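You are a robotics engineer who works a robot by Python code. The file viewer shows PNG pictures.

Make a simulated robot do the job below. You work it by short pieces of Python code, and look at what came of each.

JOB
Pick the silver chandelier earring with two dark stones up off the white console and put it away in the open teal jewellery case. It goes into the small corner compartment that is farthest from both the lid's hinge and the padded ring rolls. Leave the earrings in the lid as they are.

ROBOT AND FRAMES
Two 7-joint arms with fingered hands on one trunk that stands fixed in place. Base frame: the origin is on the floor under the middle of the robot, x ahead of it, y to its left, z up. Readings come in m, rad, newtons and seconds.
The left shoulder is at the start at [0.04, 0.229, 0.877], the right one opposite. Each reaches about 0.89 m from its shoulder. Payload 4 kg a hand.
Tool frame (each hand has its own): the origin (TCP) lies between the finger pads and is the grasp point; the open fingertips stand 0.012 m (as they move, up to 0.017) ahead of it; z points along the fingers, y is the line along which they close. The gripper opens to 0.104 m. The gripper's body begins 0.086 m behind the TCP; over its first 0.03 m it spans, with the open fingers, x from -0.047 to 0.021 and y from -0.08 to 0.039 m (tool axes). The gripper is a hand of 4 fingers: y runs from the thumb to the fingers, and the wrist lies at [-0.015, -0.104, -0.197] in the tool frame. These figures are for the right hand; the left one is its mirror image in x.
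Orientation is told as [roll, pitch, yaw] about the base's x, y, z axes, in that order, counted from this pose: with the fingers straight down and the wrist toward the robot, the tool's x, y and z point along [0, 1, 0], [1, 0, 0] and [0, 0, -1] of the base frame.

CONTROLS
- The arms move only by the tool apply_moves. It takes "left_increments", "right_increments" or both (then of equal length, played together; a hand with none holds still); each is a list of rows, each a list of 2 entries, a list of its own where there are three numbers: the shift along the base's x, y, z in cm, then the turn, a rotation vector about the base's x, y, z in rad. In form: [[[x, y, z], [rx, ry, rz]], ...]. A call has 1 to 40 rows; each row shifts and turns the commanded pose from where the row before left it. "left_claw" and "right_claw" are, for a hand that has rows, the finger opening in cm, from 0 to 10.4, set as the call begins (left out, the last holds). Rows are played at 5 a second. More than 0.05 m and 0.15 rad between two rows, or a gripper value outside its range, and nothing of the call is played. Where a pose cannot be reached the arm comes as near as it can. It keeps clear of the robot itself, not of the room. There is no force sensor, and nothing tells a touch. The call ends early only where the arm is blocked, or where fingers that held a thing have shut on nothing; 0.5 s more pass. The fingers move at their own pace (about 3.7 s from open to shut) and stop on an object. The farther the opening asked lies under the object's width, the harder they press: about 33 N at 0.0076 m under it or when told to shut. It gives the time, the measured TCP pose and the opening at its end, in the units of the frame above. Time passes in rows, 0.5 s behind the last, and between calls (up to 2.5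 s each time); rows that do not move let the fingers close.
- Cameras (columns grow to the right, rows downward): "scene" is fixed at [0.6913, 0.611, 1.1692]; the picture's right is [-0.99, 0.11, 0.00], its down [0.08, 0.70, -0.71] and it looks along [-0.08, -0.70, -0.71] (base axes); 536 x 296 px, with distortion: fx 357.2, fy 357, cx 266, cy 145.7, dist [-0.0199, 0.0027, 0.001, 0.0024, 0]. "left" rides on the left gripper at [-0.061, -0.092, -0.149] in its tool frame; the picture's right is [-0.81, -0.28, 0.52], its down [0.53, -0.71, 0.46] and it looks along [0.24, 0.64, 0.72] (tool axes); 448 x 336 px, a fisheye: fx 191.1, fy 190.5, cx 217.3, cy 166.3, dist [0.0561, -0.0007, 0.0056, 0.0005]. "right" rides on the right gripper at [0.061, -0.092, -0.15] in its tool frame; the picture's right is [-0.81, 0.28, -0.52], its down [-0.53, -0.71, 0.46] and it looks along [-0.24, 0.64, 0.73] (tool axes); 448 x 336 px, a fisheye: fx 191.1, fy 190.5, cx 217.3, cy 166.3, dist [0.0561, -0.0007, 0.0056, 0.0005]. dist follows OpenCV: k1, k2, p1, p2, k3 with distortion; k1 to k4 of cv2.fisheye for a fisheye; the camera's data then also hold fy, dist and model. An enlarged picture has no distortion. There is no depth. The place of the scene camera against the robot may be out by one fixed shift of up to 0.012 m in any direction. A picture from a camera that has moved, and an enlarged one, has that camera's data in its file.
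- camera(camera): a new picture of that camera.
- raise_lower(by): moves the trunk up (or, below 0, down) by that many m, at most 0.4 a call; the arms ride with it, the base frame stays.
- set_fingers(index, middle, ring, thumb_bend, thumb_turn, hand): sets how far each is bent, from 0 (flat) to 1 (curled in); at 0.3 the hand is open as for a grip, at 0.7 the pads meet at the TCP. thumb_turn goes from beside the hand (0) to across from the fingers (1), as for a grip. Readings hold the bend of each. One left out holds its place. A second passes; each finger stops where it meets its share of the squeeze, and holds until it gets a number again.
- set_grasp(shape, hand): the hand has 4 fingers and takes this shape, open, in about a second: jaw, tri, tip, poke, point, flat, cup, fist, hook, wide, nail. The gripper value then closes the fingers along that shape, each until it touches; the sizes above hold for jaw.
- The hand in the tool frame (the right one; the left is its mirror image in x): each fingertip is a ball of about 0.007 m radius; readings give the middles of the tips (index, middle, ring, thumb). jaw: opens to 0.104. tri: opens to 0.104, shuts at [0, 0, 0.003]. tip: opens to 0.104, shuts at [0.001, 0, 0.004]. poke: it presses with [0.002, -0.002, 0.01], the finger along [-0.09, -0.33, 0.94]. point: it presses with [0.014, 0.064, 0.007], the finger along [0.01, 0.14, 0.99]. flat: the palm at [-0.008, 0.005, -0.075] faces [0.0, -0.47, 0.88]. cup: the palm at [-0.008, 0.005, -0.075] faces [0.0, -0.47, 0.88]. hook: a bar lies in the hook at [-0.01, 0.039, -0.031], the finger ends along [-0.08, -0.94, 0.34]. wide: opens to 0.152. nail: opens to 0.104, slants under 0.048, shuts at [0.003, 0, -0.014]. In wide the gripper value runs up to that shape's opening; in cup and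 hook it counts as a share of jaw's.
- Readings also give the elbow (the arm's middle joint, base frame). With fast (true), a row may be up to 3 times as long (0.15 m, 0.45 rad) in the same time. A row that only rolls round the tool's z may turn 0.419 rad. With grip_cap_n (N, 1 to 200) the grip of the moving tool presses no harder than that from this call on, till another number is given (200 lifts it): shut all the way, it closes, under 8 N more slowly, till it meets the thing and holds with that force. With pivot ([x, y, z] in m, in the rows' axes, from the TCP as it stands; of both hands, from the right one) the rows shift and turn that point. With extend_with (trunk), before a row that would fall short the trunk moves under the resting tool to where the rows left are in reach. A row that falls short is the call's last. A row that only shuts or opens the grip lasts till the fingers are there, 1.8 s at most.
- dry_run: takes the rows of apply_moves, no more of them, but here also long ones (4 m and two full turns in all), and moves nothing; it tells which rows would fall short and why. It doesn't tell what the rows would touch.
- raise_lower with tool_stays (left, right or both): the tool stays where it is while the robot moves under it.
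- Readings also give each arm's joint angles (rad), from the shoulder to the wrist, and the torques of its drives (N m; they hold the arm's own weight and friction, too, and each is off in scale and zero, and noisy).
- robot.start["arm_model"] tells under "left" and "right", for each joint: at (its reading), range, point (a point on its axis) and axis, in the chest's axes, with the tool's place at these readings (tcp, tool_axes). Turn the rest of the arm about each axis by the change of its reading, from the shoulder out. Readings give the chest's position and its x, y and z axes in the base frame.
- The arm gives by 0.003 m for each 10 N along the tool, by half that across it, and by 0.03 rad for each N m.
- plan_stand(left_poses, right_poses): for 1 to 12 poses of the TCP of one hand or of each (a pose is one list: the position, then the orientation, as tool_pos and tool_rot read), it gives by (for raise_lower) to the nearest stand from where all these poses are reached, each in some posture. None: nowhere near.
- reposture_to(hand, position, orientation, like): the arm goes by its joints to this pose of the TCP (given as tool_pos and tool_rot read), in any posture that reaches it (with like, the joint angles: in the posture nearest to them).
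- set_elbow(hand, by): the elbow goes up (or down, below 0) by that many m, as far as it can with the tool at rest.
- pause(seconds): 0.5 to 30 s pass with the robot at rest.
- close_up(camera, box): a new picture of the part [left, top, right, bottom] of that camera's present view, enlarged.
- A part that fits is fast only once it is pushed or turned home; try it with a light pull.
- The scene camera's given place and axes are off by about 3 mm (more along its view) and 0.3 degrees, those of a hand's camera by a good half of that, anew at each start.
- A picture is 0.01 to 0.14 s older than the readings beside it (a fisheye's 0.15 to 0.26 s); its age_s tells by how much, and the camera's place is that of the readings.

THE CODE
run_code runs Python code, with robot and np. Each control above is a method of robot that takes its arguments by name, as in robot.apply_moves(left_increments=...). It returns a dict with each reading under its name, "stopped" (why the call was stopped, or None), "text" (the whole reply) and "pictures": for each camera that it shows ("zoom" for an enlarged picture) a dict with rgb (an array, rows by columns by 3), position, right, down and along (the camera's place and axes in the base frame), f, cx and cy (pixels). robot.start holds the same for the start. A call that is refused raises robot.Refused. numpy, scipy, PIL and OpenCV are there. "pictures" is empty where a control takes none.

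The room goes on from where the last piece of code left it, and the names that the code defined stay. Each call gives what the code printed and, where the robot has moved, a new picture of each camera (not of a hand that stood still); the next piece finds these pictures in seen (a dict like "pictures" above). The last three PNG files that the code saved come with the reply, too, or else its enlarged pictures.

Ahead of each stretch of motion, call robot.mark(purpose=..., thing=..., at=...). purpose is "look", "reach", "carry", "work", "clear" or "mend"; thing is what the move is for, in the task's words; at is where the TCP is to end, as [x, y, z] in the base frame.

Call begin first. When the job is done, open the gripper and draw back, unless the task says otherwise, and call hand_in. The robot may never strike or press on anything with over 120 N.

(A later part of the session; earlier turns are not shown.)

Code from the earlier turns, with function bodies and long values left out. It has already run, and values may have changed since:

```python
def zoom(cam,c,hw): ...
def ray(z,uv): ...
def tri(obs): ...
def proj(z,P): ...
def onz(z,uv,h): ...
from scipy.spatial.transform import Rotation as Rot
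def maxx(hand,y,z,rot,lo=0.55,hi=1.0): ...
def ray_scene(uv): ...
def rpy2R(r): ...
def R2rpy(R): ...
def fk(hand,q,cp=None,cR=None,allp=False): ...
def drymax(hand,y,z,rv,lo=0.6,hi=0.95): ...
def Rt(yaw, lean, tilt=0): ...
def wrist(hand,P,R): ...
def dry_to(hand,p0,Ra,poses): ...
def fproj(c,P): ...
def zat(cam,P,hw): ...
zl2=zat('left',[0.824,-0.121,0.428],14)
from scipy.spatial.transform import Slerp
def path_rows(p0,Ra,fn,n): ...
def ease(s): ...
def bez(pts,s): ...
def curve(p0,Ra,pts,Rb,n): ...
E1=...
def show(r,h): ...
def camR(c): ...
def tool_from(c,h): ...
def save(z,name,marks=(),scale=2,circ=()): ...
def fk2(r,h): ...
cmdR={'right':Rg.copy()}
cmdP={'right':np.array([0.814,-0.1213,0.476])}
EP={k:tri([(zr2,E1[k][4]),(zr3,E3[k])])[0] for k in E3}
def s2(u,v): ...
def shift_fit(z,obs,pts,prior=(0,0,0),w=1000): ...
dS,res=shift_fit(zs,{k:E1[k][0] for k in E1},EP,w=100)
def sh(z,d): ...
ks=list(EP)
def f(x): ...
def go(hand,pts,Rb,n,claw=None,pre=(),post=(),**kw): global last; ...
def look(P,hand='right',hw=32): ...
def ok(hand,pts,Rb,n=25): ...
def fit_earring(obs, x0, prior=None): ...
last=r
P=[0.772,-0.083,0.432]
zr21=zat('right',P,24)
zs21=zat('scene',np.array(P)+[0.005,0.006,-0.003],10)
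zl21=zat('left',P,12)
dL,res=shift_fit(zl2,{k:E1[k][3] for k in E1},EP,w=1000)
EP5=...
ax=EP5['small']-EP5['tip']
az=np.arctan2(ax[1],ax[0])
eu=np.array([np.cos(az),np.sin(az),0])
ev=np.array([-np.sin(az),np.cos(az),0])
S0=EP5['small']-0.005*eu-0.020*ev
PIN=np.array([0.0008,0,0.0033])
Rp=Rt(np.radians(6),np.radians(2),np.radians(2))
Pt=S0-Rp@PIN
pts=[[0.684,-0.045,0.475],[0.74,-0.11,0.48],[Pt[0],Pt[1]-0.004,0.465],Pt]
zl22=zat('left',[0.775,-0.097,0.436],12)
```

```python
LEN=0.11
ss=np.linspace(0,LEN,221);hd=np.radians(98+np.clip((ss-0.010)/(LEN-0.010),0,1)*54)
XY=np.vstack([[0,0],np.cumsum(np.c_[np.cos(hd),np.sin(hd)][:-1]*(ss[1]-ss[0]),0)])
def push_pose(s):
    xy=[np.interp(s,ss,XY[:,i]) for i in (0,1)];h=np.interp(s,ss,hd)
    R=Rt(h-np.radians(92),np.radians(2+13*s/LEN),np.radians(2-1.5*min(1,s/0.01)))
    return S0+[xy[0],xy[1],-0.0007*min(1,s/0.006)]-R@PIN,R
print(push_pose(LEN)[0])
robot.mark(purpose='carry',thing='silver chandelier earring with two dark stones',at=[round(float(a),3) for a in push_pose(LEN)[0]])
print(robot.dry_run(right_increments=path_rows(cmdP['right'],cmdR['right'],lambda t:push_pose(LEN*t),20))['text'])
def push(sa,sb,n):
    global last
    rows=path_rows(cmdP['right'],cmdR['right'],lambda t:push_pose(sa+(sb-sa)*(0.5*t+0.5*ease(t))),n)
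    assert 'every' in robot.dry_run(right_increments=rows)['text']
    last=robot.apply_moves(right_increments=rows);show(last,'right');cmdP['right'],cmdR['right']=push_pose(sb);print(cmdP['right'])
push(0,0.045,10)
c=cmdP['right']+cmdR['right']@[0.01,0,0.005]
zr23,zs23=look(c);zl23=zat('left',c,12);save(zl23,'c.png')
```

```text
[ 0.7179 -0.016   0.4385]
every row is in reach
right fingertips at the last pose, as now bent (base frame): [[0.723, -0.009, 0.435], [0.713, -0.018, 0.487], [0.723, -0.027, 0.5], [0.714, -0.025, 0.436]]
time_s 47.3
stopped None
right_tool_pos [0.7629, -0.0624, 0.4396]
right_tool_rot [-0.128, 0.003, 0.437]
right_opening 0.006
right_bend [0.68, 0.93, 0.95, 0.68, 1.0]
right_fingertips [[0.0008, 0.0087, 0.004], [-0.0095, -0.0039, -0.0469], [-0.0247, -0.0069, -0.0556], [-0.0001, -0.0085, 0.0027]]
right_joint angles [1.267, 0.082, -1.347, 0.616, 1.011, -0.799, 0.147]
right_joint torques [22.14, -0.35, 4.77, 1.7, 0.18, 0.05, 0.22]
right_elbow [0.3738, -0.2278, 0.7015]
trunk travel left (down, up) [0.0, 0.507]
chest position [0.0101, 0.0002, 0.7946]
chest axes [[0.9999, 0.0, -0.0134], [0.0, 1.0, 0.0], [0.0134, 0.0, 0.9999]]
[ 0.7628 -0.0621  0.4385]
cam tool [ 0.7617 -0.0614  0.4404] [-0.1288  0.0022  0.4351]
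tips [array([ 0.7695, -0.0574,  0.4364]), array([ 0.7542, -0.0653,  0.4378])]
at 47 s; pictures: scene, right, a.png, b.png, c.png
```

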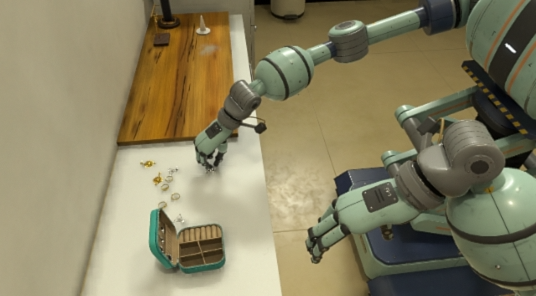

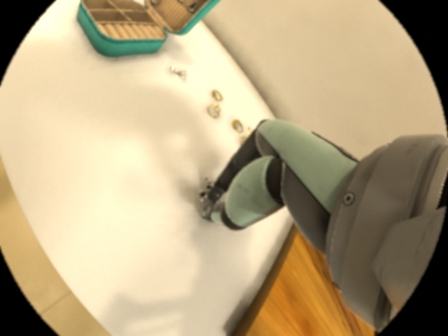

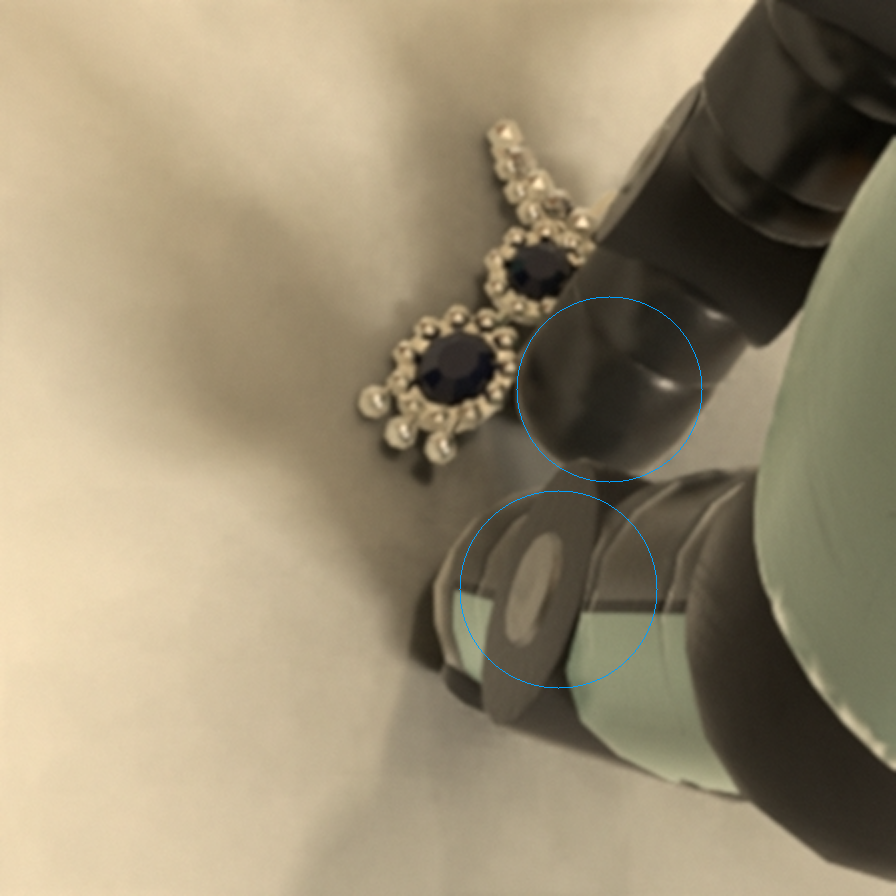

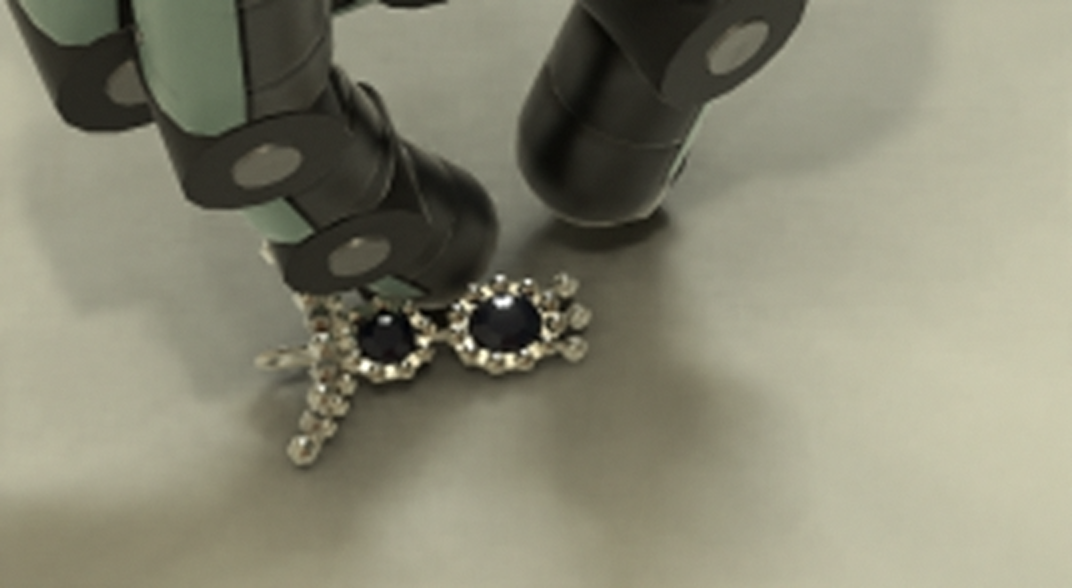

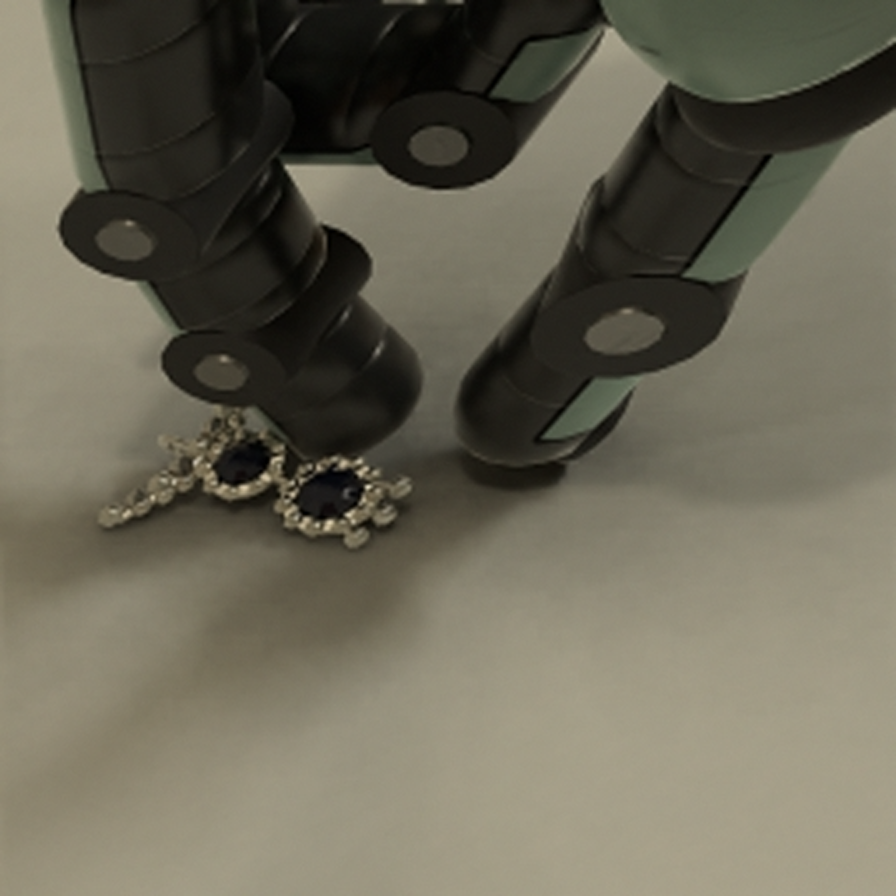

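```python
EP6,x6=fit_earring([(sh(zs23,dS),{'big':s2(505,322),'small':s2(386,337),'w+':s2(303,448),'tip':s2(580,316)},0),
 (sh(zl23,dL),{'big':s2(331,496),'small':s2(241,462),'w+':s2(113,516),'tip':s2(387,512)},1),
 (zr23,{'big':s2(456,368),'small':s2(539,269),'w+':s2(505,133),'tip':s2(401,432)},1)],np.r_[0.772,-0.047,0.432,-0.6,0,-0.1])
idx=cmdP['right']+cmdR['right']@[0.0008,0.0087,0.004];print('index cmd',idx,R2rpy(cmdR['right']))
IDX=np.array([0.0008,0.0087,0.004])
state={'yaw':24.9,'lean':7.3,'z':idx[2]-0.0005}
def nudge(length,h0,h1,yaw1,lean1,n,dry=False):
    global last
    i0=cmdP['right']+cmdR['right']@IDX
    s_=np.linspace(0,1,101);h=np.radians(h0+(h1-h0)*s_)
    xy=np.vstack([[0,0],np.cumsum(np.c_[np.cos(h),np.sin(h)][:-1]*length/100,0)])
    def fn(t):
        s=0.5*t+0.5*ease(t)
        R=Rt(np.radians(state['yaw']+(yaw1-state['yaw'])*s),np.radians(state['lean']+(lean1-state['lean'])*s),np.radians(0.5))
        return np.array([i0[0]+np.interp(s,s_,xy[:,0]),i0[1]+np.interp(s,s_,xy[:,1]),i0[2]+(state['z']-i0[2])*s])-R@IDX,R
    rows=path_rows(cmdP['right'],cmdR['right'],fn,n)
    t=robot.dry_run(right_increments=rows)['text'];assert 'every' in t,t
    if dry: return
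    last=robot.apply_moves(right_increments=rows);show(last,'right');cmdP['right'],cmdR['right']=fn(1);print(cmdP['right'])
    state['yaw']=yaw1;state['lean']=lean1
```

```text
[ 0.7735 -0.0474  0.4315 -0.5628  0.0211 -0.0974 -0.0009  0.0003  0.
 -0.0018  0.0006  0.0007] [-1.5  1.4 -2.3  1.   0.8 -0.   2.9 -2.5 -0.4  0.1  0.  -1.8 -0.7  0.
  0.7 -0.4 -0.8  2.1  0.9 -0.9  0.3  0.3  0.5 -2.   1.3  0.4  0.1  0.5
 -1.9  1.2 -0.2]
{'big': array([ 0.7624, -0.0491,  0.4303]), 'small': array([ 0.7735, -0.0474,  0.4315]), 'w-': array([ 0.7835, -0.0551,  0.4364]), 'w+': array([ 0.7808, -0.0374,  0.4285]), 'tip': array([ 0.7546, -0.0504,  0.4298])} azimuth 8.897695655977243
index cmd [ 0.7706 -0.0582  0.4345] [-0.1277 -0.0087  0.4346]
at 47 s; pictures: none, as the robot has not moved
```

```python
nudge(0.032,84,106,46,14,8)
c=cmdP['right']+cmdR['right']@[0.01,0.008,0.005]
zr24,zs24=look(c);zl24=zat('left',c,12);save(zl24,'c.png')
```

```text
time_s 49.4
stopped None
right_tool_pos [0.762, -0.0327, 0.4399]
right_tool_rot [-0.239, -0.005, 0.81]
right_opening 0.0056
right_bend [0.67, 0.93, 0.95, 0.68, 1.0]
right_fingertips [[0.0009, 0.0101, 0.0041], [-0.0077, -0.0032, -0.0468], [-0.0247, -0.0069, -0.0556], [-0.0007, -0.0103, 0.0036]]
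right_joint angles [1.253, 0.023, -1.269, 0.534, 1.169, -0.745, -0.408]
right_joint torques [22.19, -0.28, 4.33, 1.64, 0.15, 0.03, 0.14]
right_elbow [0.3726, -0.2077, 0.6962]
trunk travel left (down, up) [0.0, 0.507]
chest position [0.0101, 0.0001, 0.7946]
chest axes [[0.9999, 0.0, -0.0134], [0.0, 1.0, 0.0001], [0.0134, -0.0001, 0.9999]]
[ 0.7617 -0.0326  0.438 ]
cam tool [ 0.7616 -0.0325  0.4406] [-0.2415 -0.0038  0.8115]
tips [array([ 0.7687, -0.0252,  0.4365]), array([ 0.7557, -0.041 ,  0.4373])]
at 49 s; pictures: scene, right, a.png, b.png, c.png
```

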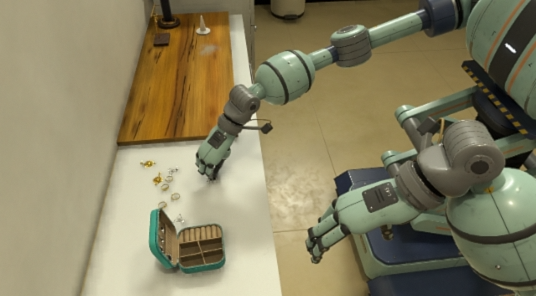

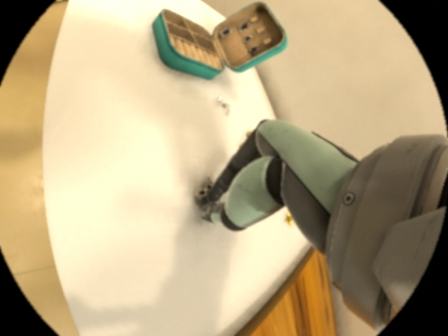

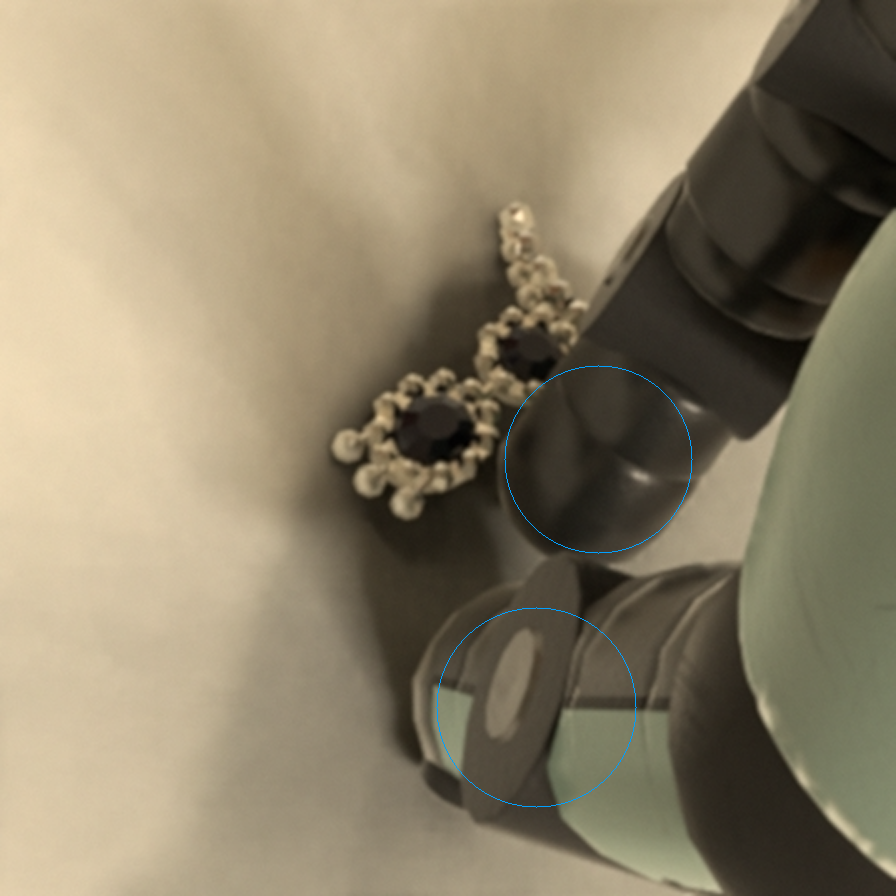

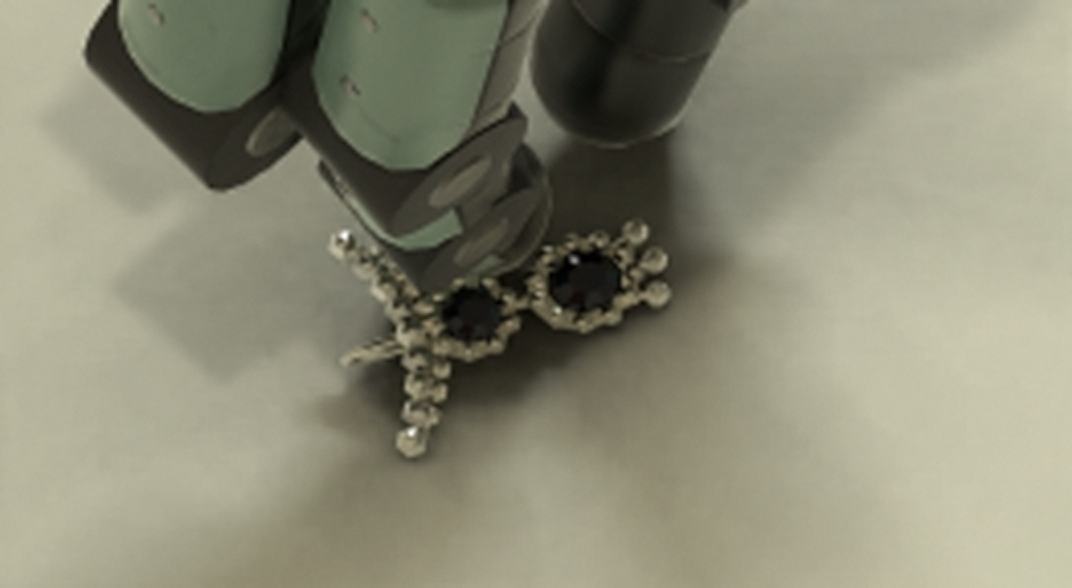

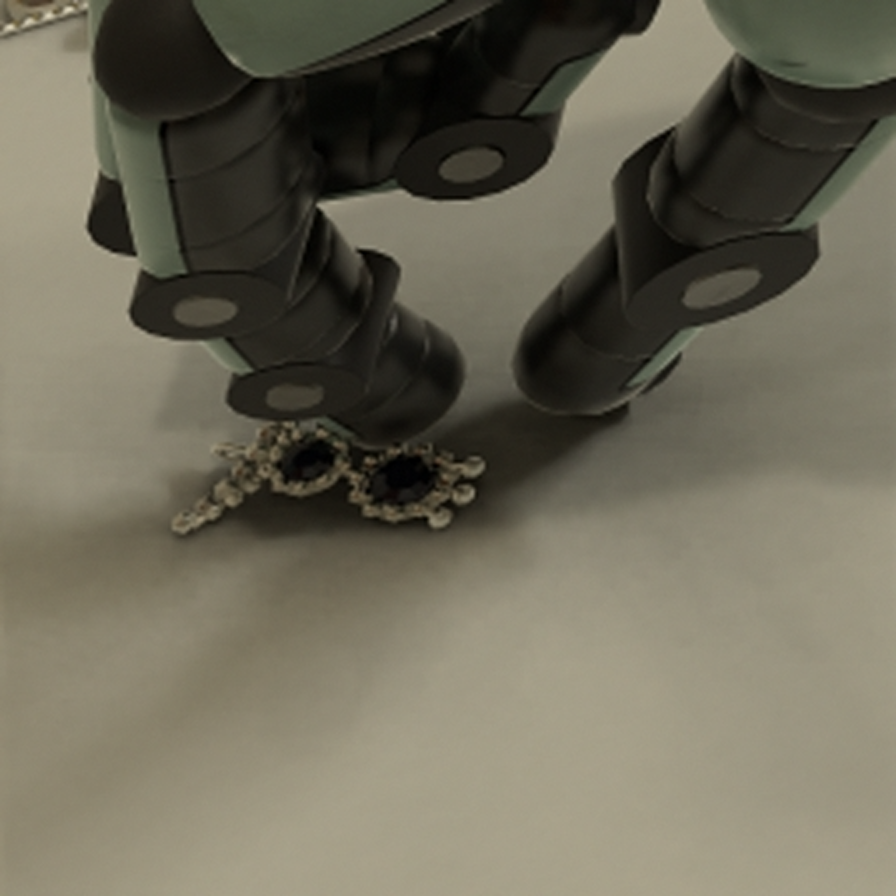

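```python
EP7,x7=fit_earring([(sh(zs24,dS),{'big':s2(587,281),'small':s2(474,315),'w+':s2(411,440),'w-':s2(342,243),'tip':s2(655,260)},0),
 (sh(zl24,dL),{'big':s2(402,480),'small':s2(309,461),'w+':s2(184,522),'tip':s2(465,494)},1),
 (zr24,{'big':s2(437,429),'small':s2(528,354),'w+':s2(516,217),'tip':s2(370,480)},1)],np.r_[0.77,-0.015,0.432,-0.6,0,0.1])
robot.mark(purpose='carry',thing='silver chandelier earring with two dark stones',at=[0.725,0.05,0.438])
nudge(0.045,104,119,60,22,9)
c=cmdP['right']+cmdR['right']@[0.01,0.008,0.005]
zr25,zs25=look(c);zl25=zat('left',c,12);save(zl25,'c.png')
```

```text
[ 0.7681 -0.0139  0.4316 -0.6064 -0.0839  0.1012 -0.0013  0.0006  0.0002
 -0.0031  0.0018  0.0014] [-1.6  1.2 -2.8  0.5  1.8 -0.6 -2.2  0.1  4.5 -1.4 -0.7  0.3  0.1 -0.9
  0.8 -2.5 -0.3  0.5 -0.5  2.9  0.  -1.6  0.9  0.7 -0.7 -1.3  2.6 -1.
  0.1  1.2 -1.9  1.  -0.5]
{'big': array([ 0.7577, -0.0179,  0.4301]), 'small': array([ 0.7681, -0.0139,  0.4316]), 'w-': array([ 0.7793, -0.019 ,  0.4373]), 'w+': array([ 0.7733, -0.0026,  0.4284]), 'tip': array([ 0.7504, -0.0209,  0.4294])} azimuth 21.64974872747574
time_s 51.7
stopped None
right_tool_pos [0.7477, 0.0086, 0.4393]
right_tool_rot [-0.382, -0.006, 1.05]
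right_opening 0.0071
right_bend [0.68, 0.93, 0.95, 0.68, 1.0]
right_fingertips [[0.0009, 0.0101, 0.0041], [-0.0077, -0.0032, -0.0468], [-0.0247, -0.0069, -0.0556], [-0.0007, -0.0103, 0.0036]]
right_joint angles [1.246, 0.054, -1.391, 0.707, 1.171, -0.677, -0.499]
right_joint torques [20.27, -0.42, 4.75, 2.05, 0.11, 0.32, 0.26]
right_elbow [0.37, -0.2181, 0.6924]
trunk travel left (down, up) [0.0, 0.507]
chest position [0.0103, 0.0009, 0.7954]
chest axes [[0.9999, 0.0, -0.0133], [0.0, 1.0, -0.0001], [0.0133, 0.0001, 0.9999]]
[0.7465 0.0081 0.4379]
cam tool [0.7458 0.0088 0.4406] [-0.3858 -0.0057  1.049 ]
tips [array([0.7515, 0.0172, 0.4365]), array([ 0.7424, -0.0011,  0.4375])]
at 52 s; pictures: scene, right, a.png, b.png, c.png
```

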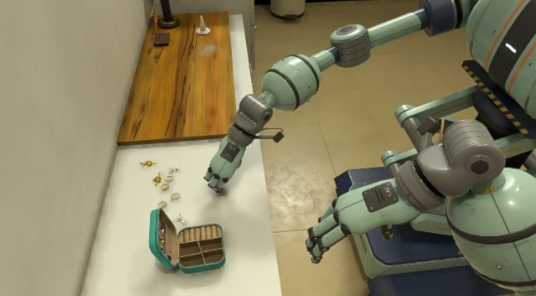

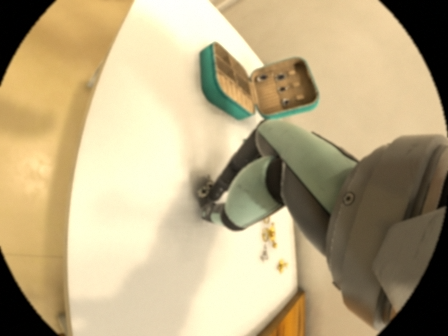

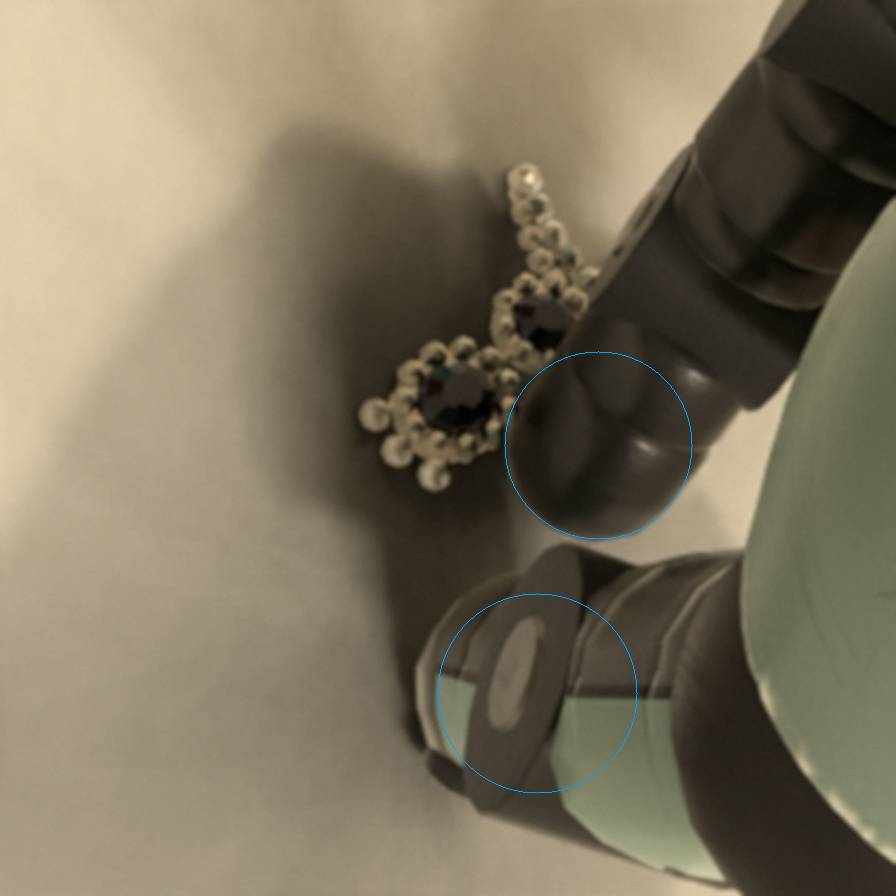

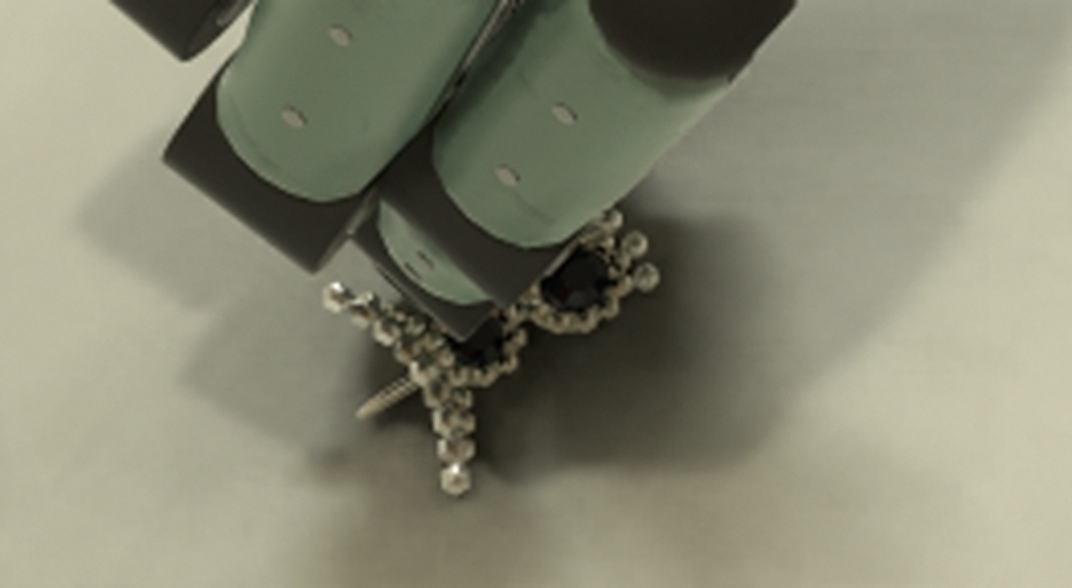

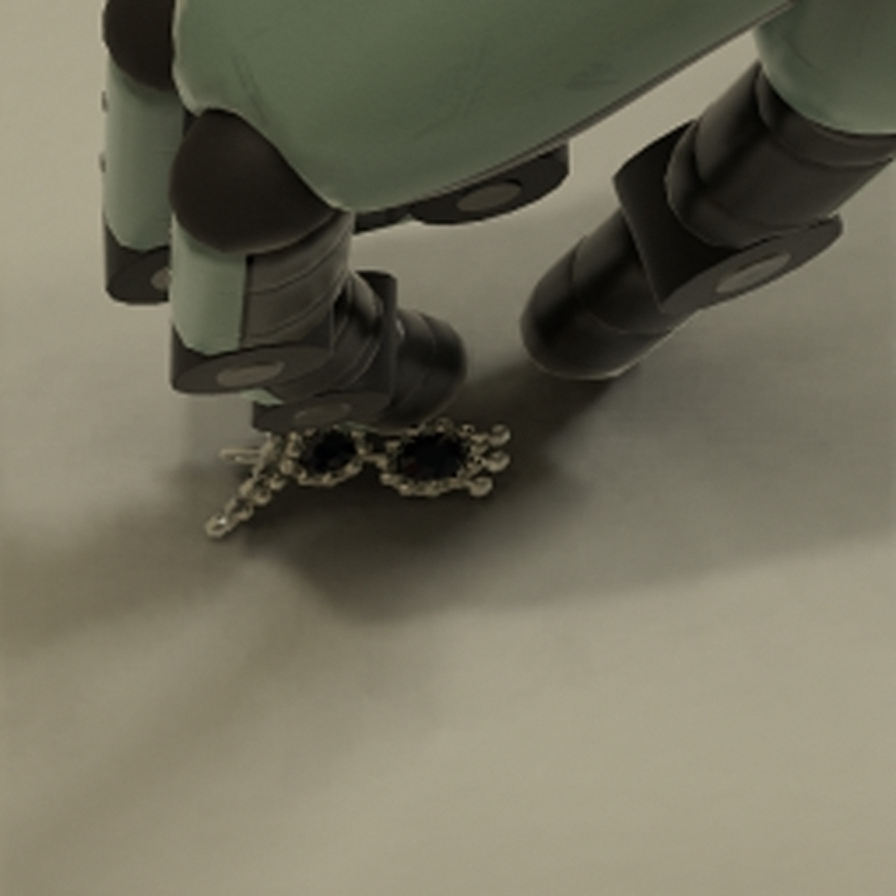

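```python
nudge(0.052,121,137,76,29,10)
c=cmdP['right']+cmdR['right']@[0.01,0.008,0.005]
zr26,zs26=look(c);zl26=zat('left',c,12);save(zl26,'c.png')
```

```text
time_s 54.3
stopped None
right_tool_pos [0.7152, 0.048, 0.4395]
right_tool_rot [-0.502, -0.006, 1.326]
right_opening 0.0055
right_bend [0.68, 0.93, 0.95, 0.68, 1.0]
right_fingertips [[0.0007, 0.0085, 0.0036], [-0.0077, -0.0032, -0.0468], [-0.0247, -0.0069, -0.0556], [-0.0007, -0.0103, 0.0036]]
right_joint angles [1.206, 0.113, -1.407, 0.92, 1.154, -0.637, -0.67]
right_joint torques [20.05, -0.59, 6.18, 2.16, 0.12, 0.32, 0.24]
right_elbow [0.3651, -0.236, 0.6772]
trunk travel left (down, up) [0.0, 0.507]
chest position [0.0104, 0.0008, 0.7954]
chest axes [[0.9999, 0.0, -0.0134], [0.0, 1.0, 0.0], [0.0134, 0.0, 0.9999]]
[0.7157 0.0474 0.4378]
cam tool [0.7137 0.0485 0.4413] [-0.5038 -0.0048  1.3264]
tips [array([0.7169, 0.0565, 0.4378]), array([0.7135, 0.038 , 0.4384])]
at 54 s; pictures: scene, right, a.png, b.png, c.png
```

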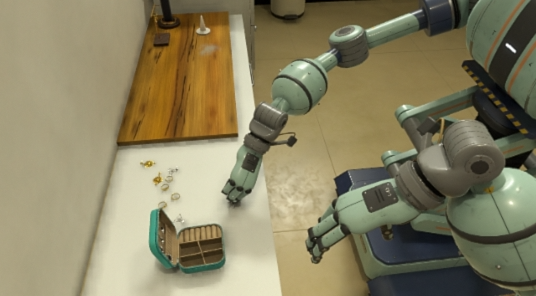

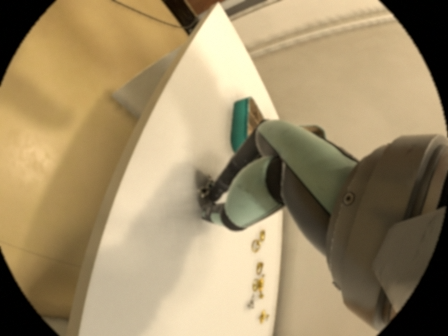

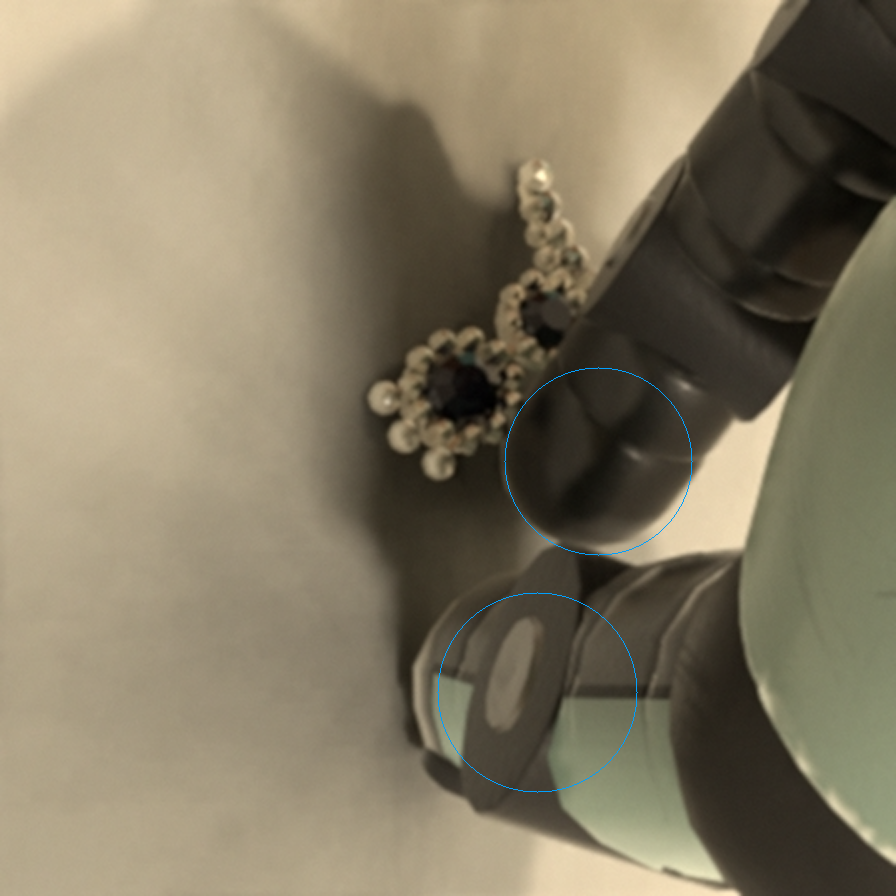

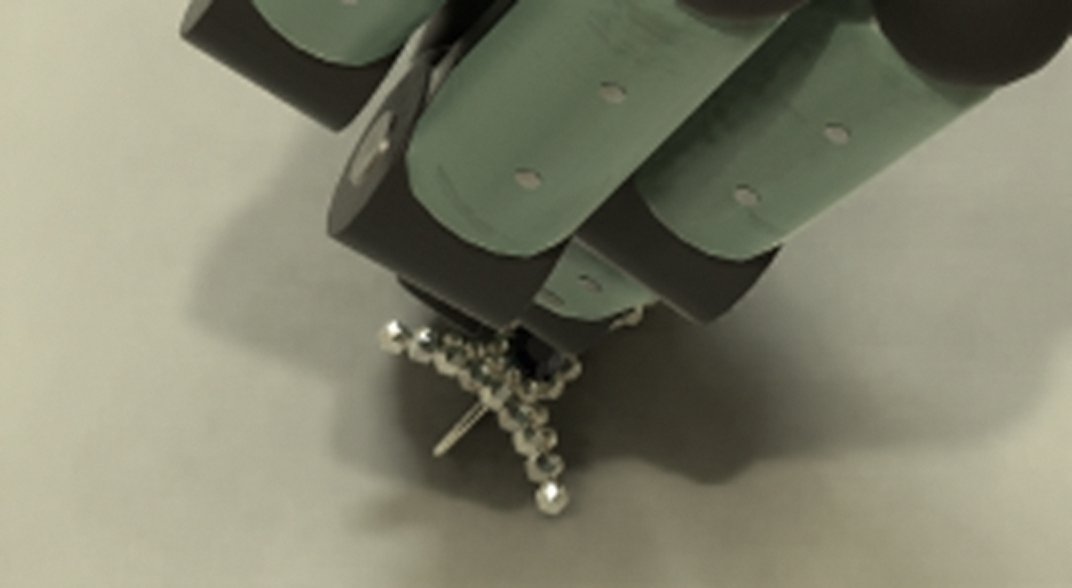

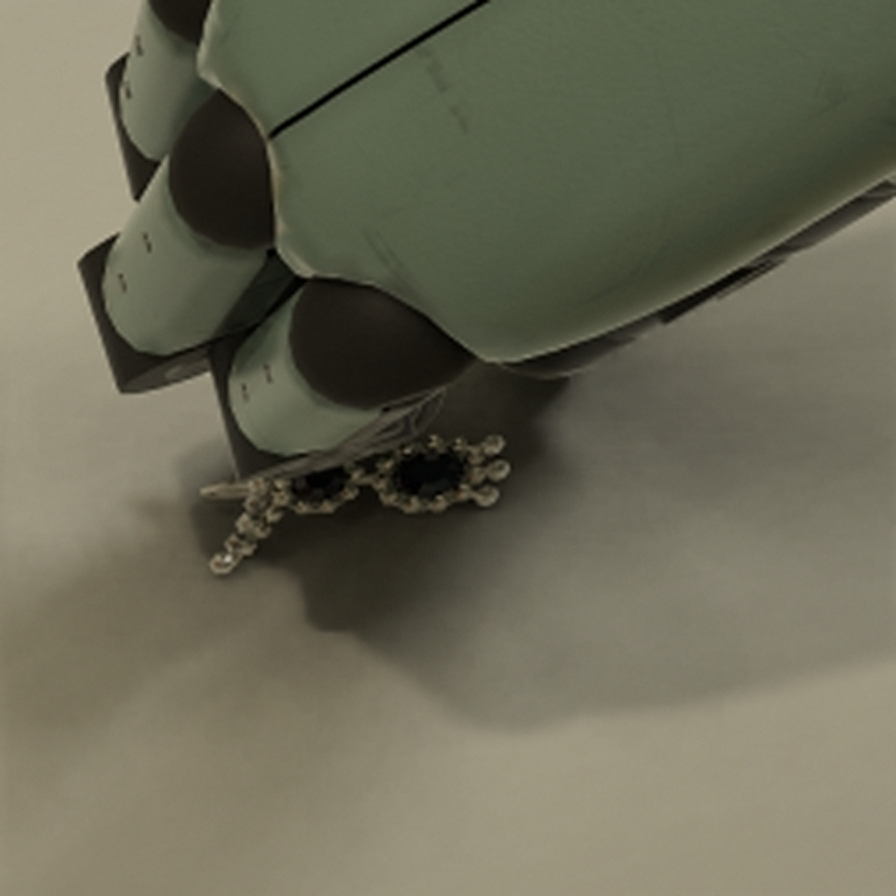

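```python
robot.mark(purpose='clear',thing='silver chandelier earring with two dark stones',at=[0.675,-0.14,0.53])
p=cmdP['right']
go('right',[p+[0.022,-0.024,0.008],[0.71,-0.04,0.52],[0.675,-0.14,0.53]],Rt(np.radians(62),np.radians(25),0),12)
P=[0.711,0.066,0.431]
zr27=zat('right',P,16);zs27=zat('scene',np.array(P)+[0.005,0.006,-0.003],10);zl27=zat('left',P,12)
for z,n in ((zr27,'a.png'),(zs27,'b.png'),(zl27,'c.png')): save(z,n)
```

```text
time_s 57.0
stopped None
right_tool_pos [0.6783, -0.1405, 0.5312]
right_tool_rot [-0.437, 0.003, 1.087]
right_opening 0.0053
right_bend [0.67, 0.93, 0.95, 0.68, 1.0]
right_fingertips [[0.0007, 0.0085, 0.0036], [-0.0077, -0.0032, -0.0468], [-0.0247, -0.0069, -0.0556], [-0.0007, -0.0103, 0.0036]]
right_joint angles [1.302, 0.648, -1.37, 1.504, 1.107, -0.855, -0.312]
right_joint torques [19.26, 2.05, 8.88, 0.99, 0.08, 0.43, 0.15]
right_elbow [0.3262, -0.4129, 0.724]
trunk travel left (down, up) [0.0, 0.507]
chest position [0.0111, -0.0004, 0.7963]
chest axes [[0.9999, 0.0, -0.0136], [0.0, 1.0, 0.0], [0.0136, 0.0, 0.9999]]
fk [ 0.677  -0.1411  0.5323] [-0.4376  0.0027  1.0834] cmd [ 0.675 -0.14   0.53 ] [-0.4363  0.      1.0821]
at 57 s; pictures: scene, right, a.png, b.png, c.png
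```

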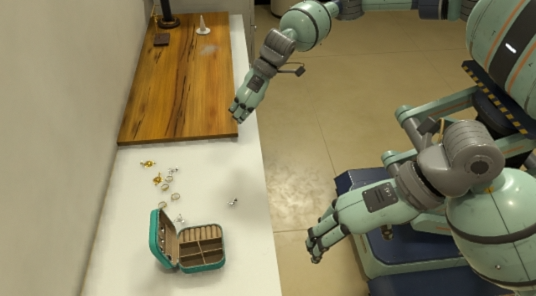

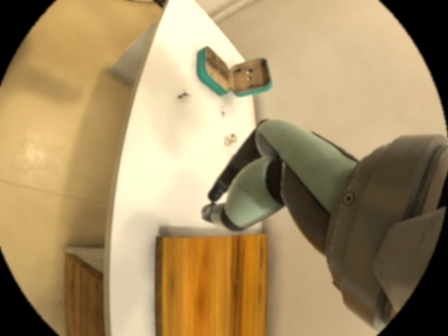

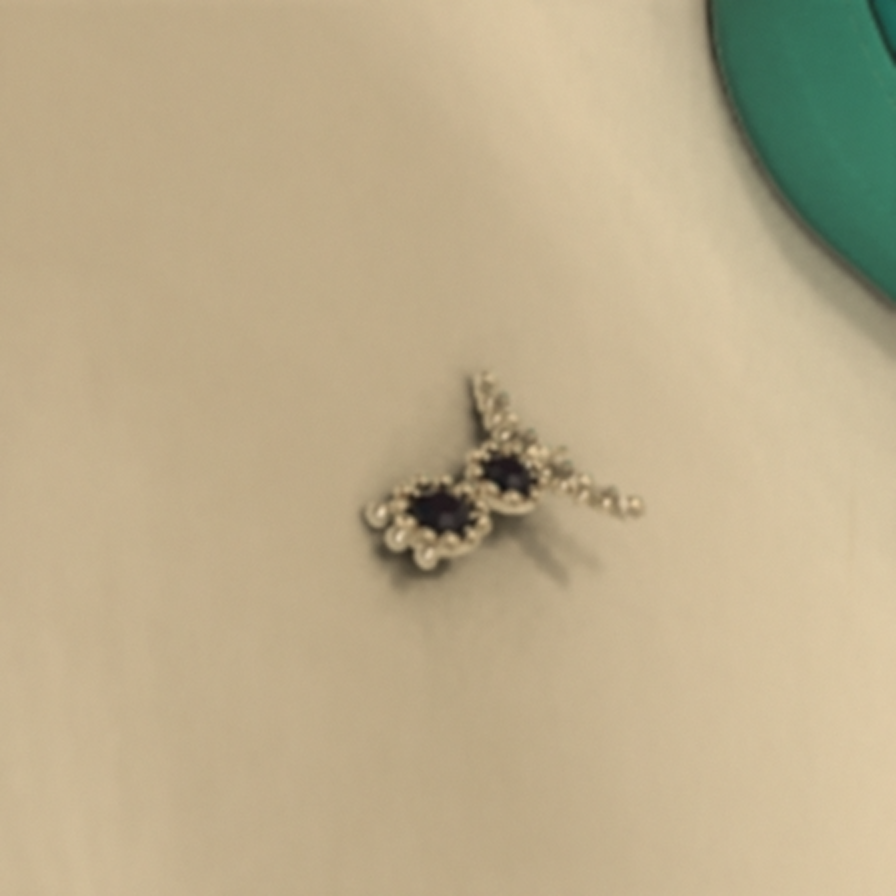

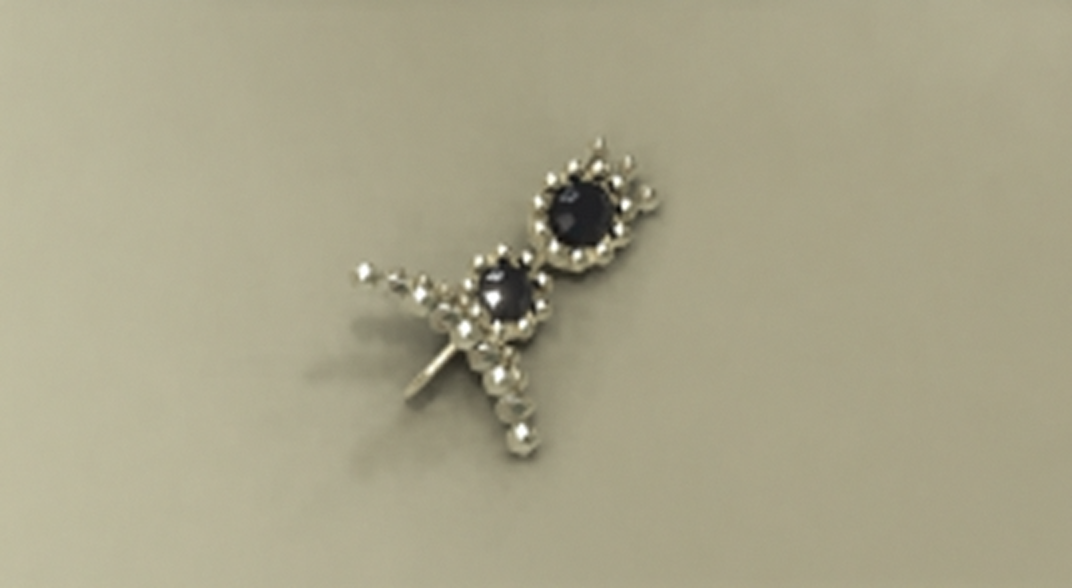

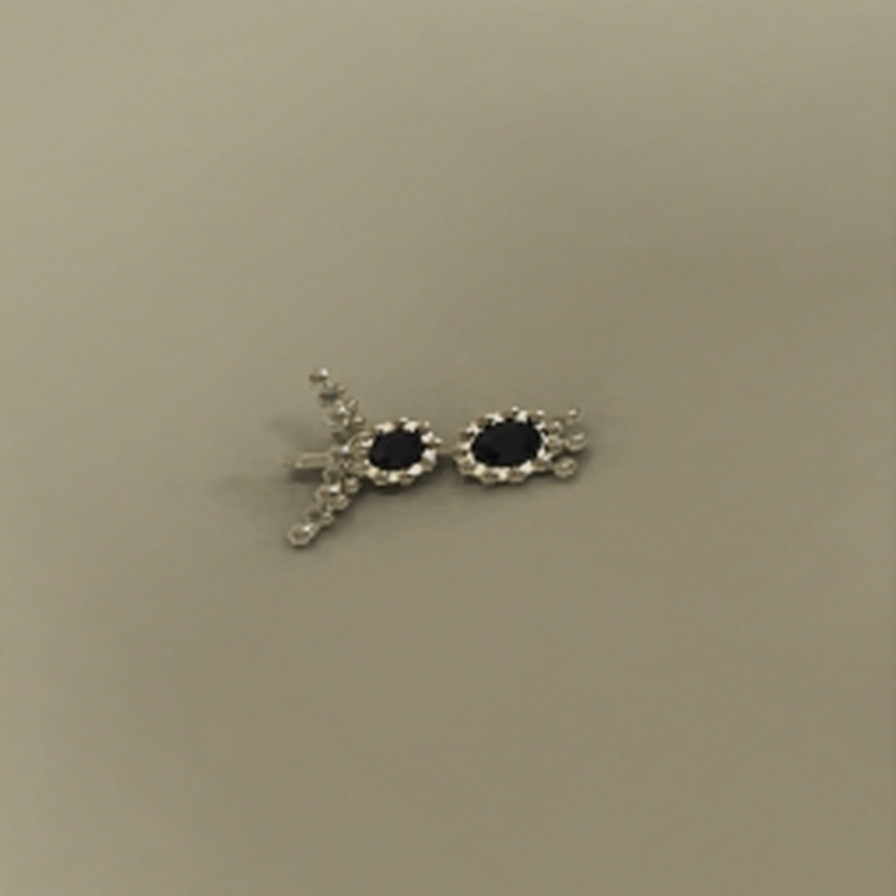

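```python
O8=[(sh(zs27,dS),{'big':s2(582,213),'small':s2(506,292),'w+':s2(521,438),'w-':s2(365,272),'tip':s2(629,168)},0),
 (sh(zl27,dL),{'big':s2(506,442),'small':s2(397,449),'w+':s2(300,534),'w-':s2(320,377),'tip':s2(577,439)},1),
 (zr27,{'big':s2(441,511),'small':s2(507,475),'w+':s2(485,380),'w-':s2(634,505),'tip':s2(397,538)},1)]
EP8,x8=fit_earring(O8,np.r_[0.712,0.066,0.432,-0.6,-0.2,0.7])
for k in ks: print(k,*tri([(z,o[k]) for z,o,_ in O8]))
P=[0.772,0.212,0.45]
cr2=zat('right',P,22);cs2=zat('scene',np.array(P)+[0.005,0.006,-0.003],16);cl2=zat('left',P,18)
for z,n in ((cr2,'a.png'),(cs2,'b.png'),(cl2,'c.png')): save(z,n)
```

```text
[ 0.7119  0.0685  0.432  -0.6145 -0.2933  0.5879 -0.0027  0.0011  0.0019
 -0.0054 -0.0001  0.0003] [-0.5  2.5 -0.8  1.1  1.  -1.6 -2.2  1.   2.2 -3.1 -1.4  0.5  0.9 -0.8
  1.9 -1.7  0.6  1.5 -0.7 -3.  -2.2  3.8  0.5 -2.7 -0.1  0.2 -0.7  0.4
  0.8 -1.6  0.2  1.4  2.2 -1.2 -2.5  1.  -0.4]
{'big': array([0.7051, 0.0598, 0.4302]), 'small': array([0.7119, 0.0685, 0.432 ]), 'w-': array([0.7239, 0.0698, 0.4384]), 'w+': array([0.7111, 0.0808, 0.4285]), 'tip': array([0.7002, 0.0537, 0.4293])} azimuth 51.78227632184808
big [0.7068 0.0591 0.431 ] [0.002  0.0007 0.0025]
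small [0.7137 0.0676 0.4322] [0.002  0.0007 0.0026]
w- [0.7252 0.0688 0.4383] [0.0018 0.001  0.0027]
w+ [0.7131 0.0805 0.4287] [0.0019 0.0007 0.0025]
tip [0.7026 0.0537 0.4298] [0.0021 0.0006 0.0026]
at 57 s; pictures: a.png, b.png, c.png
```

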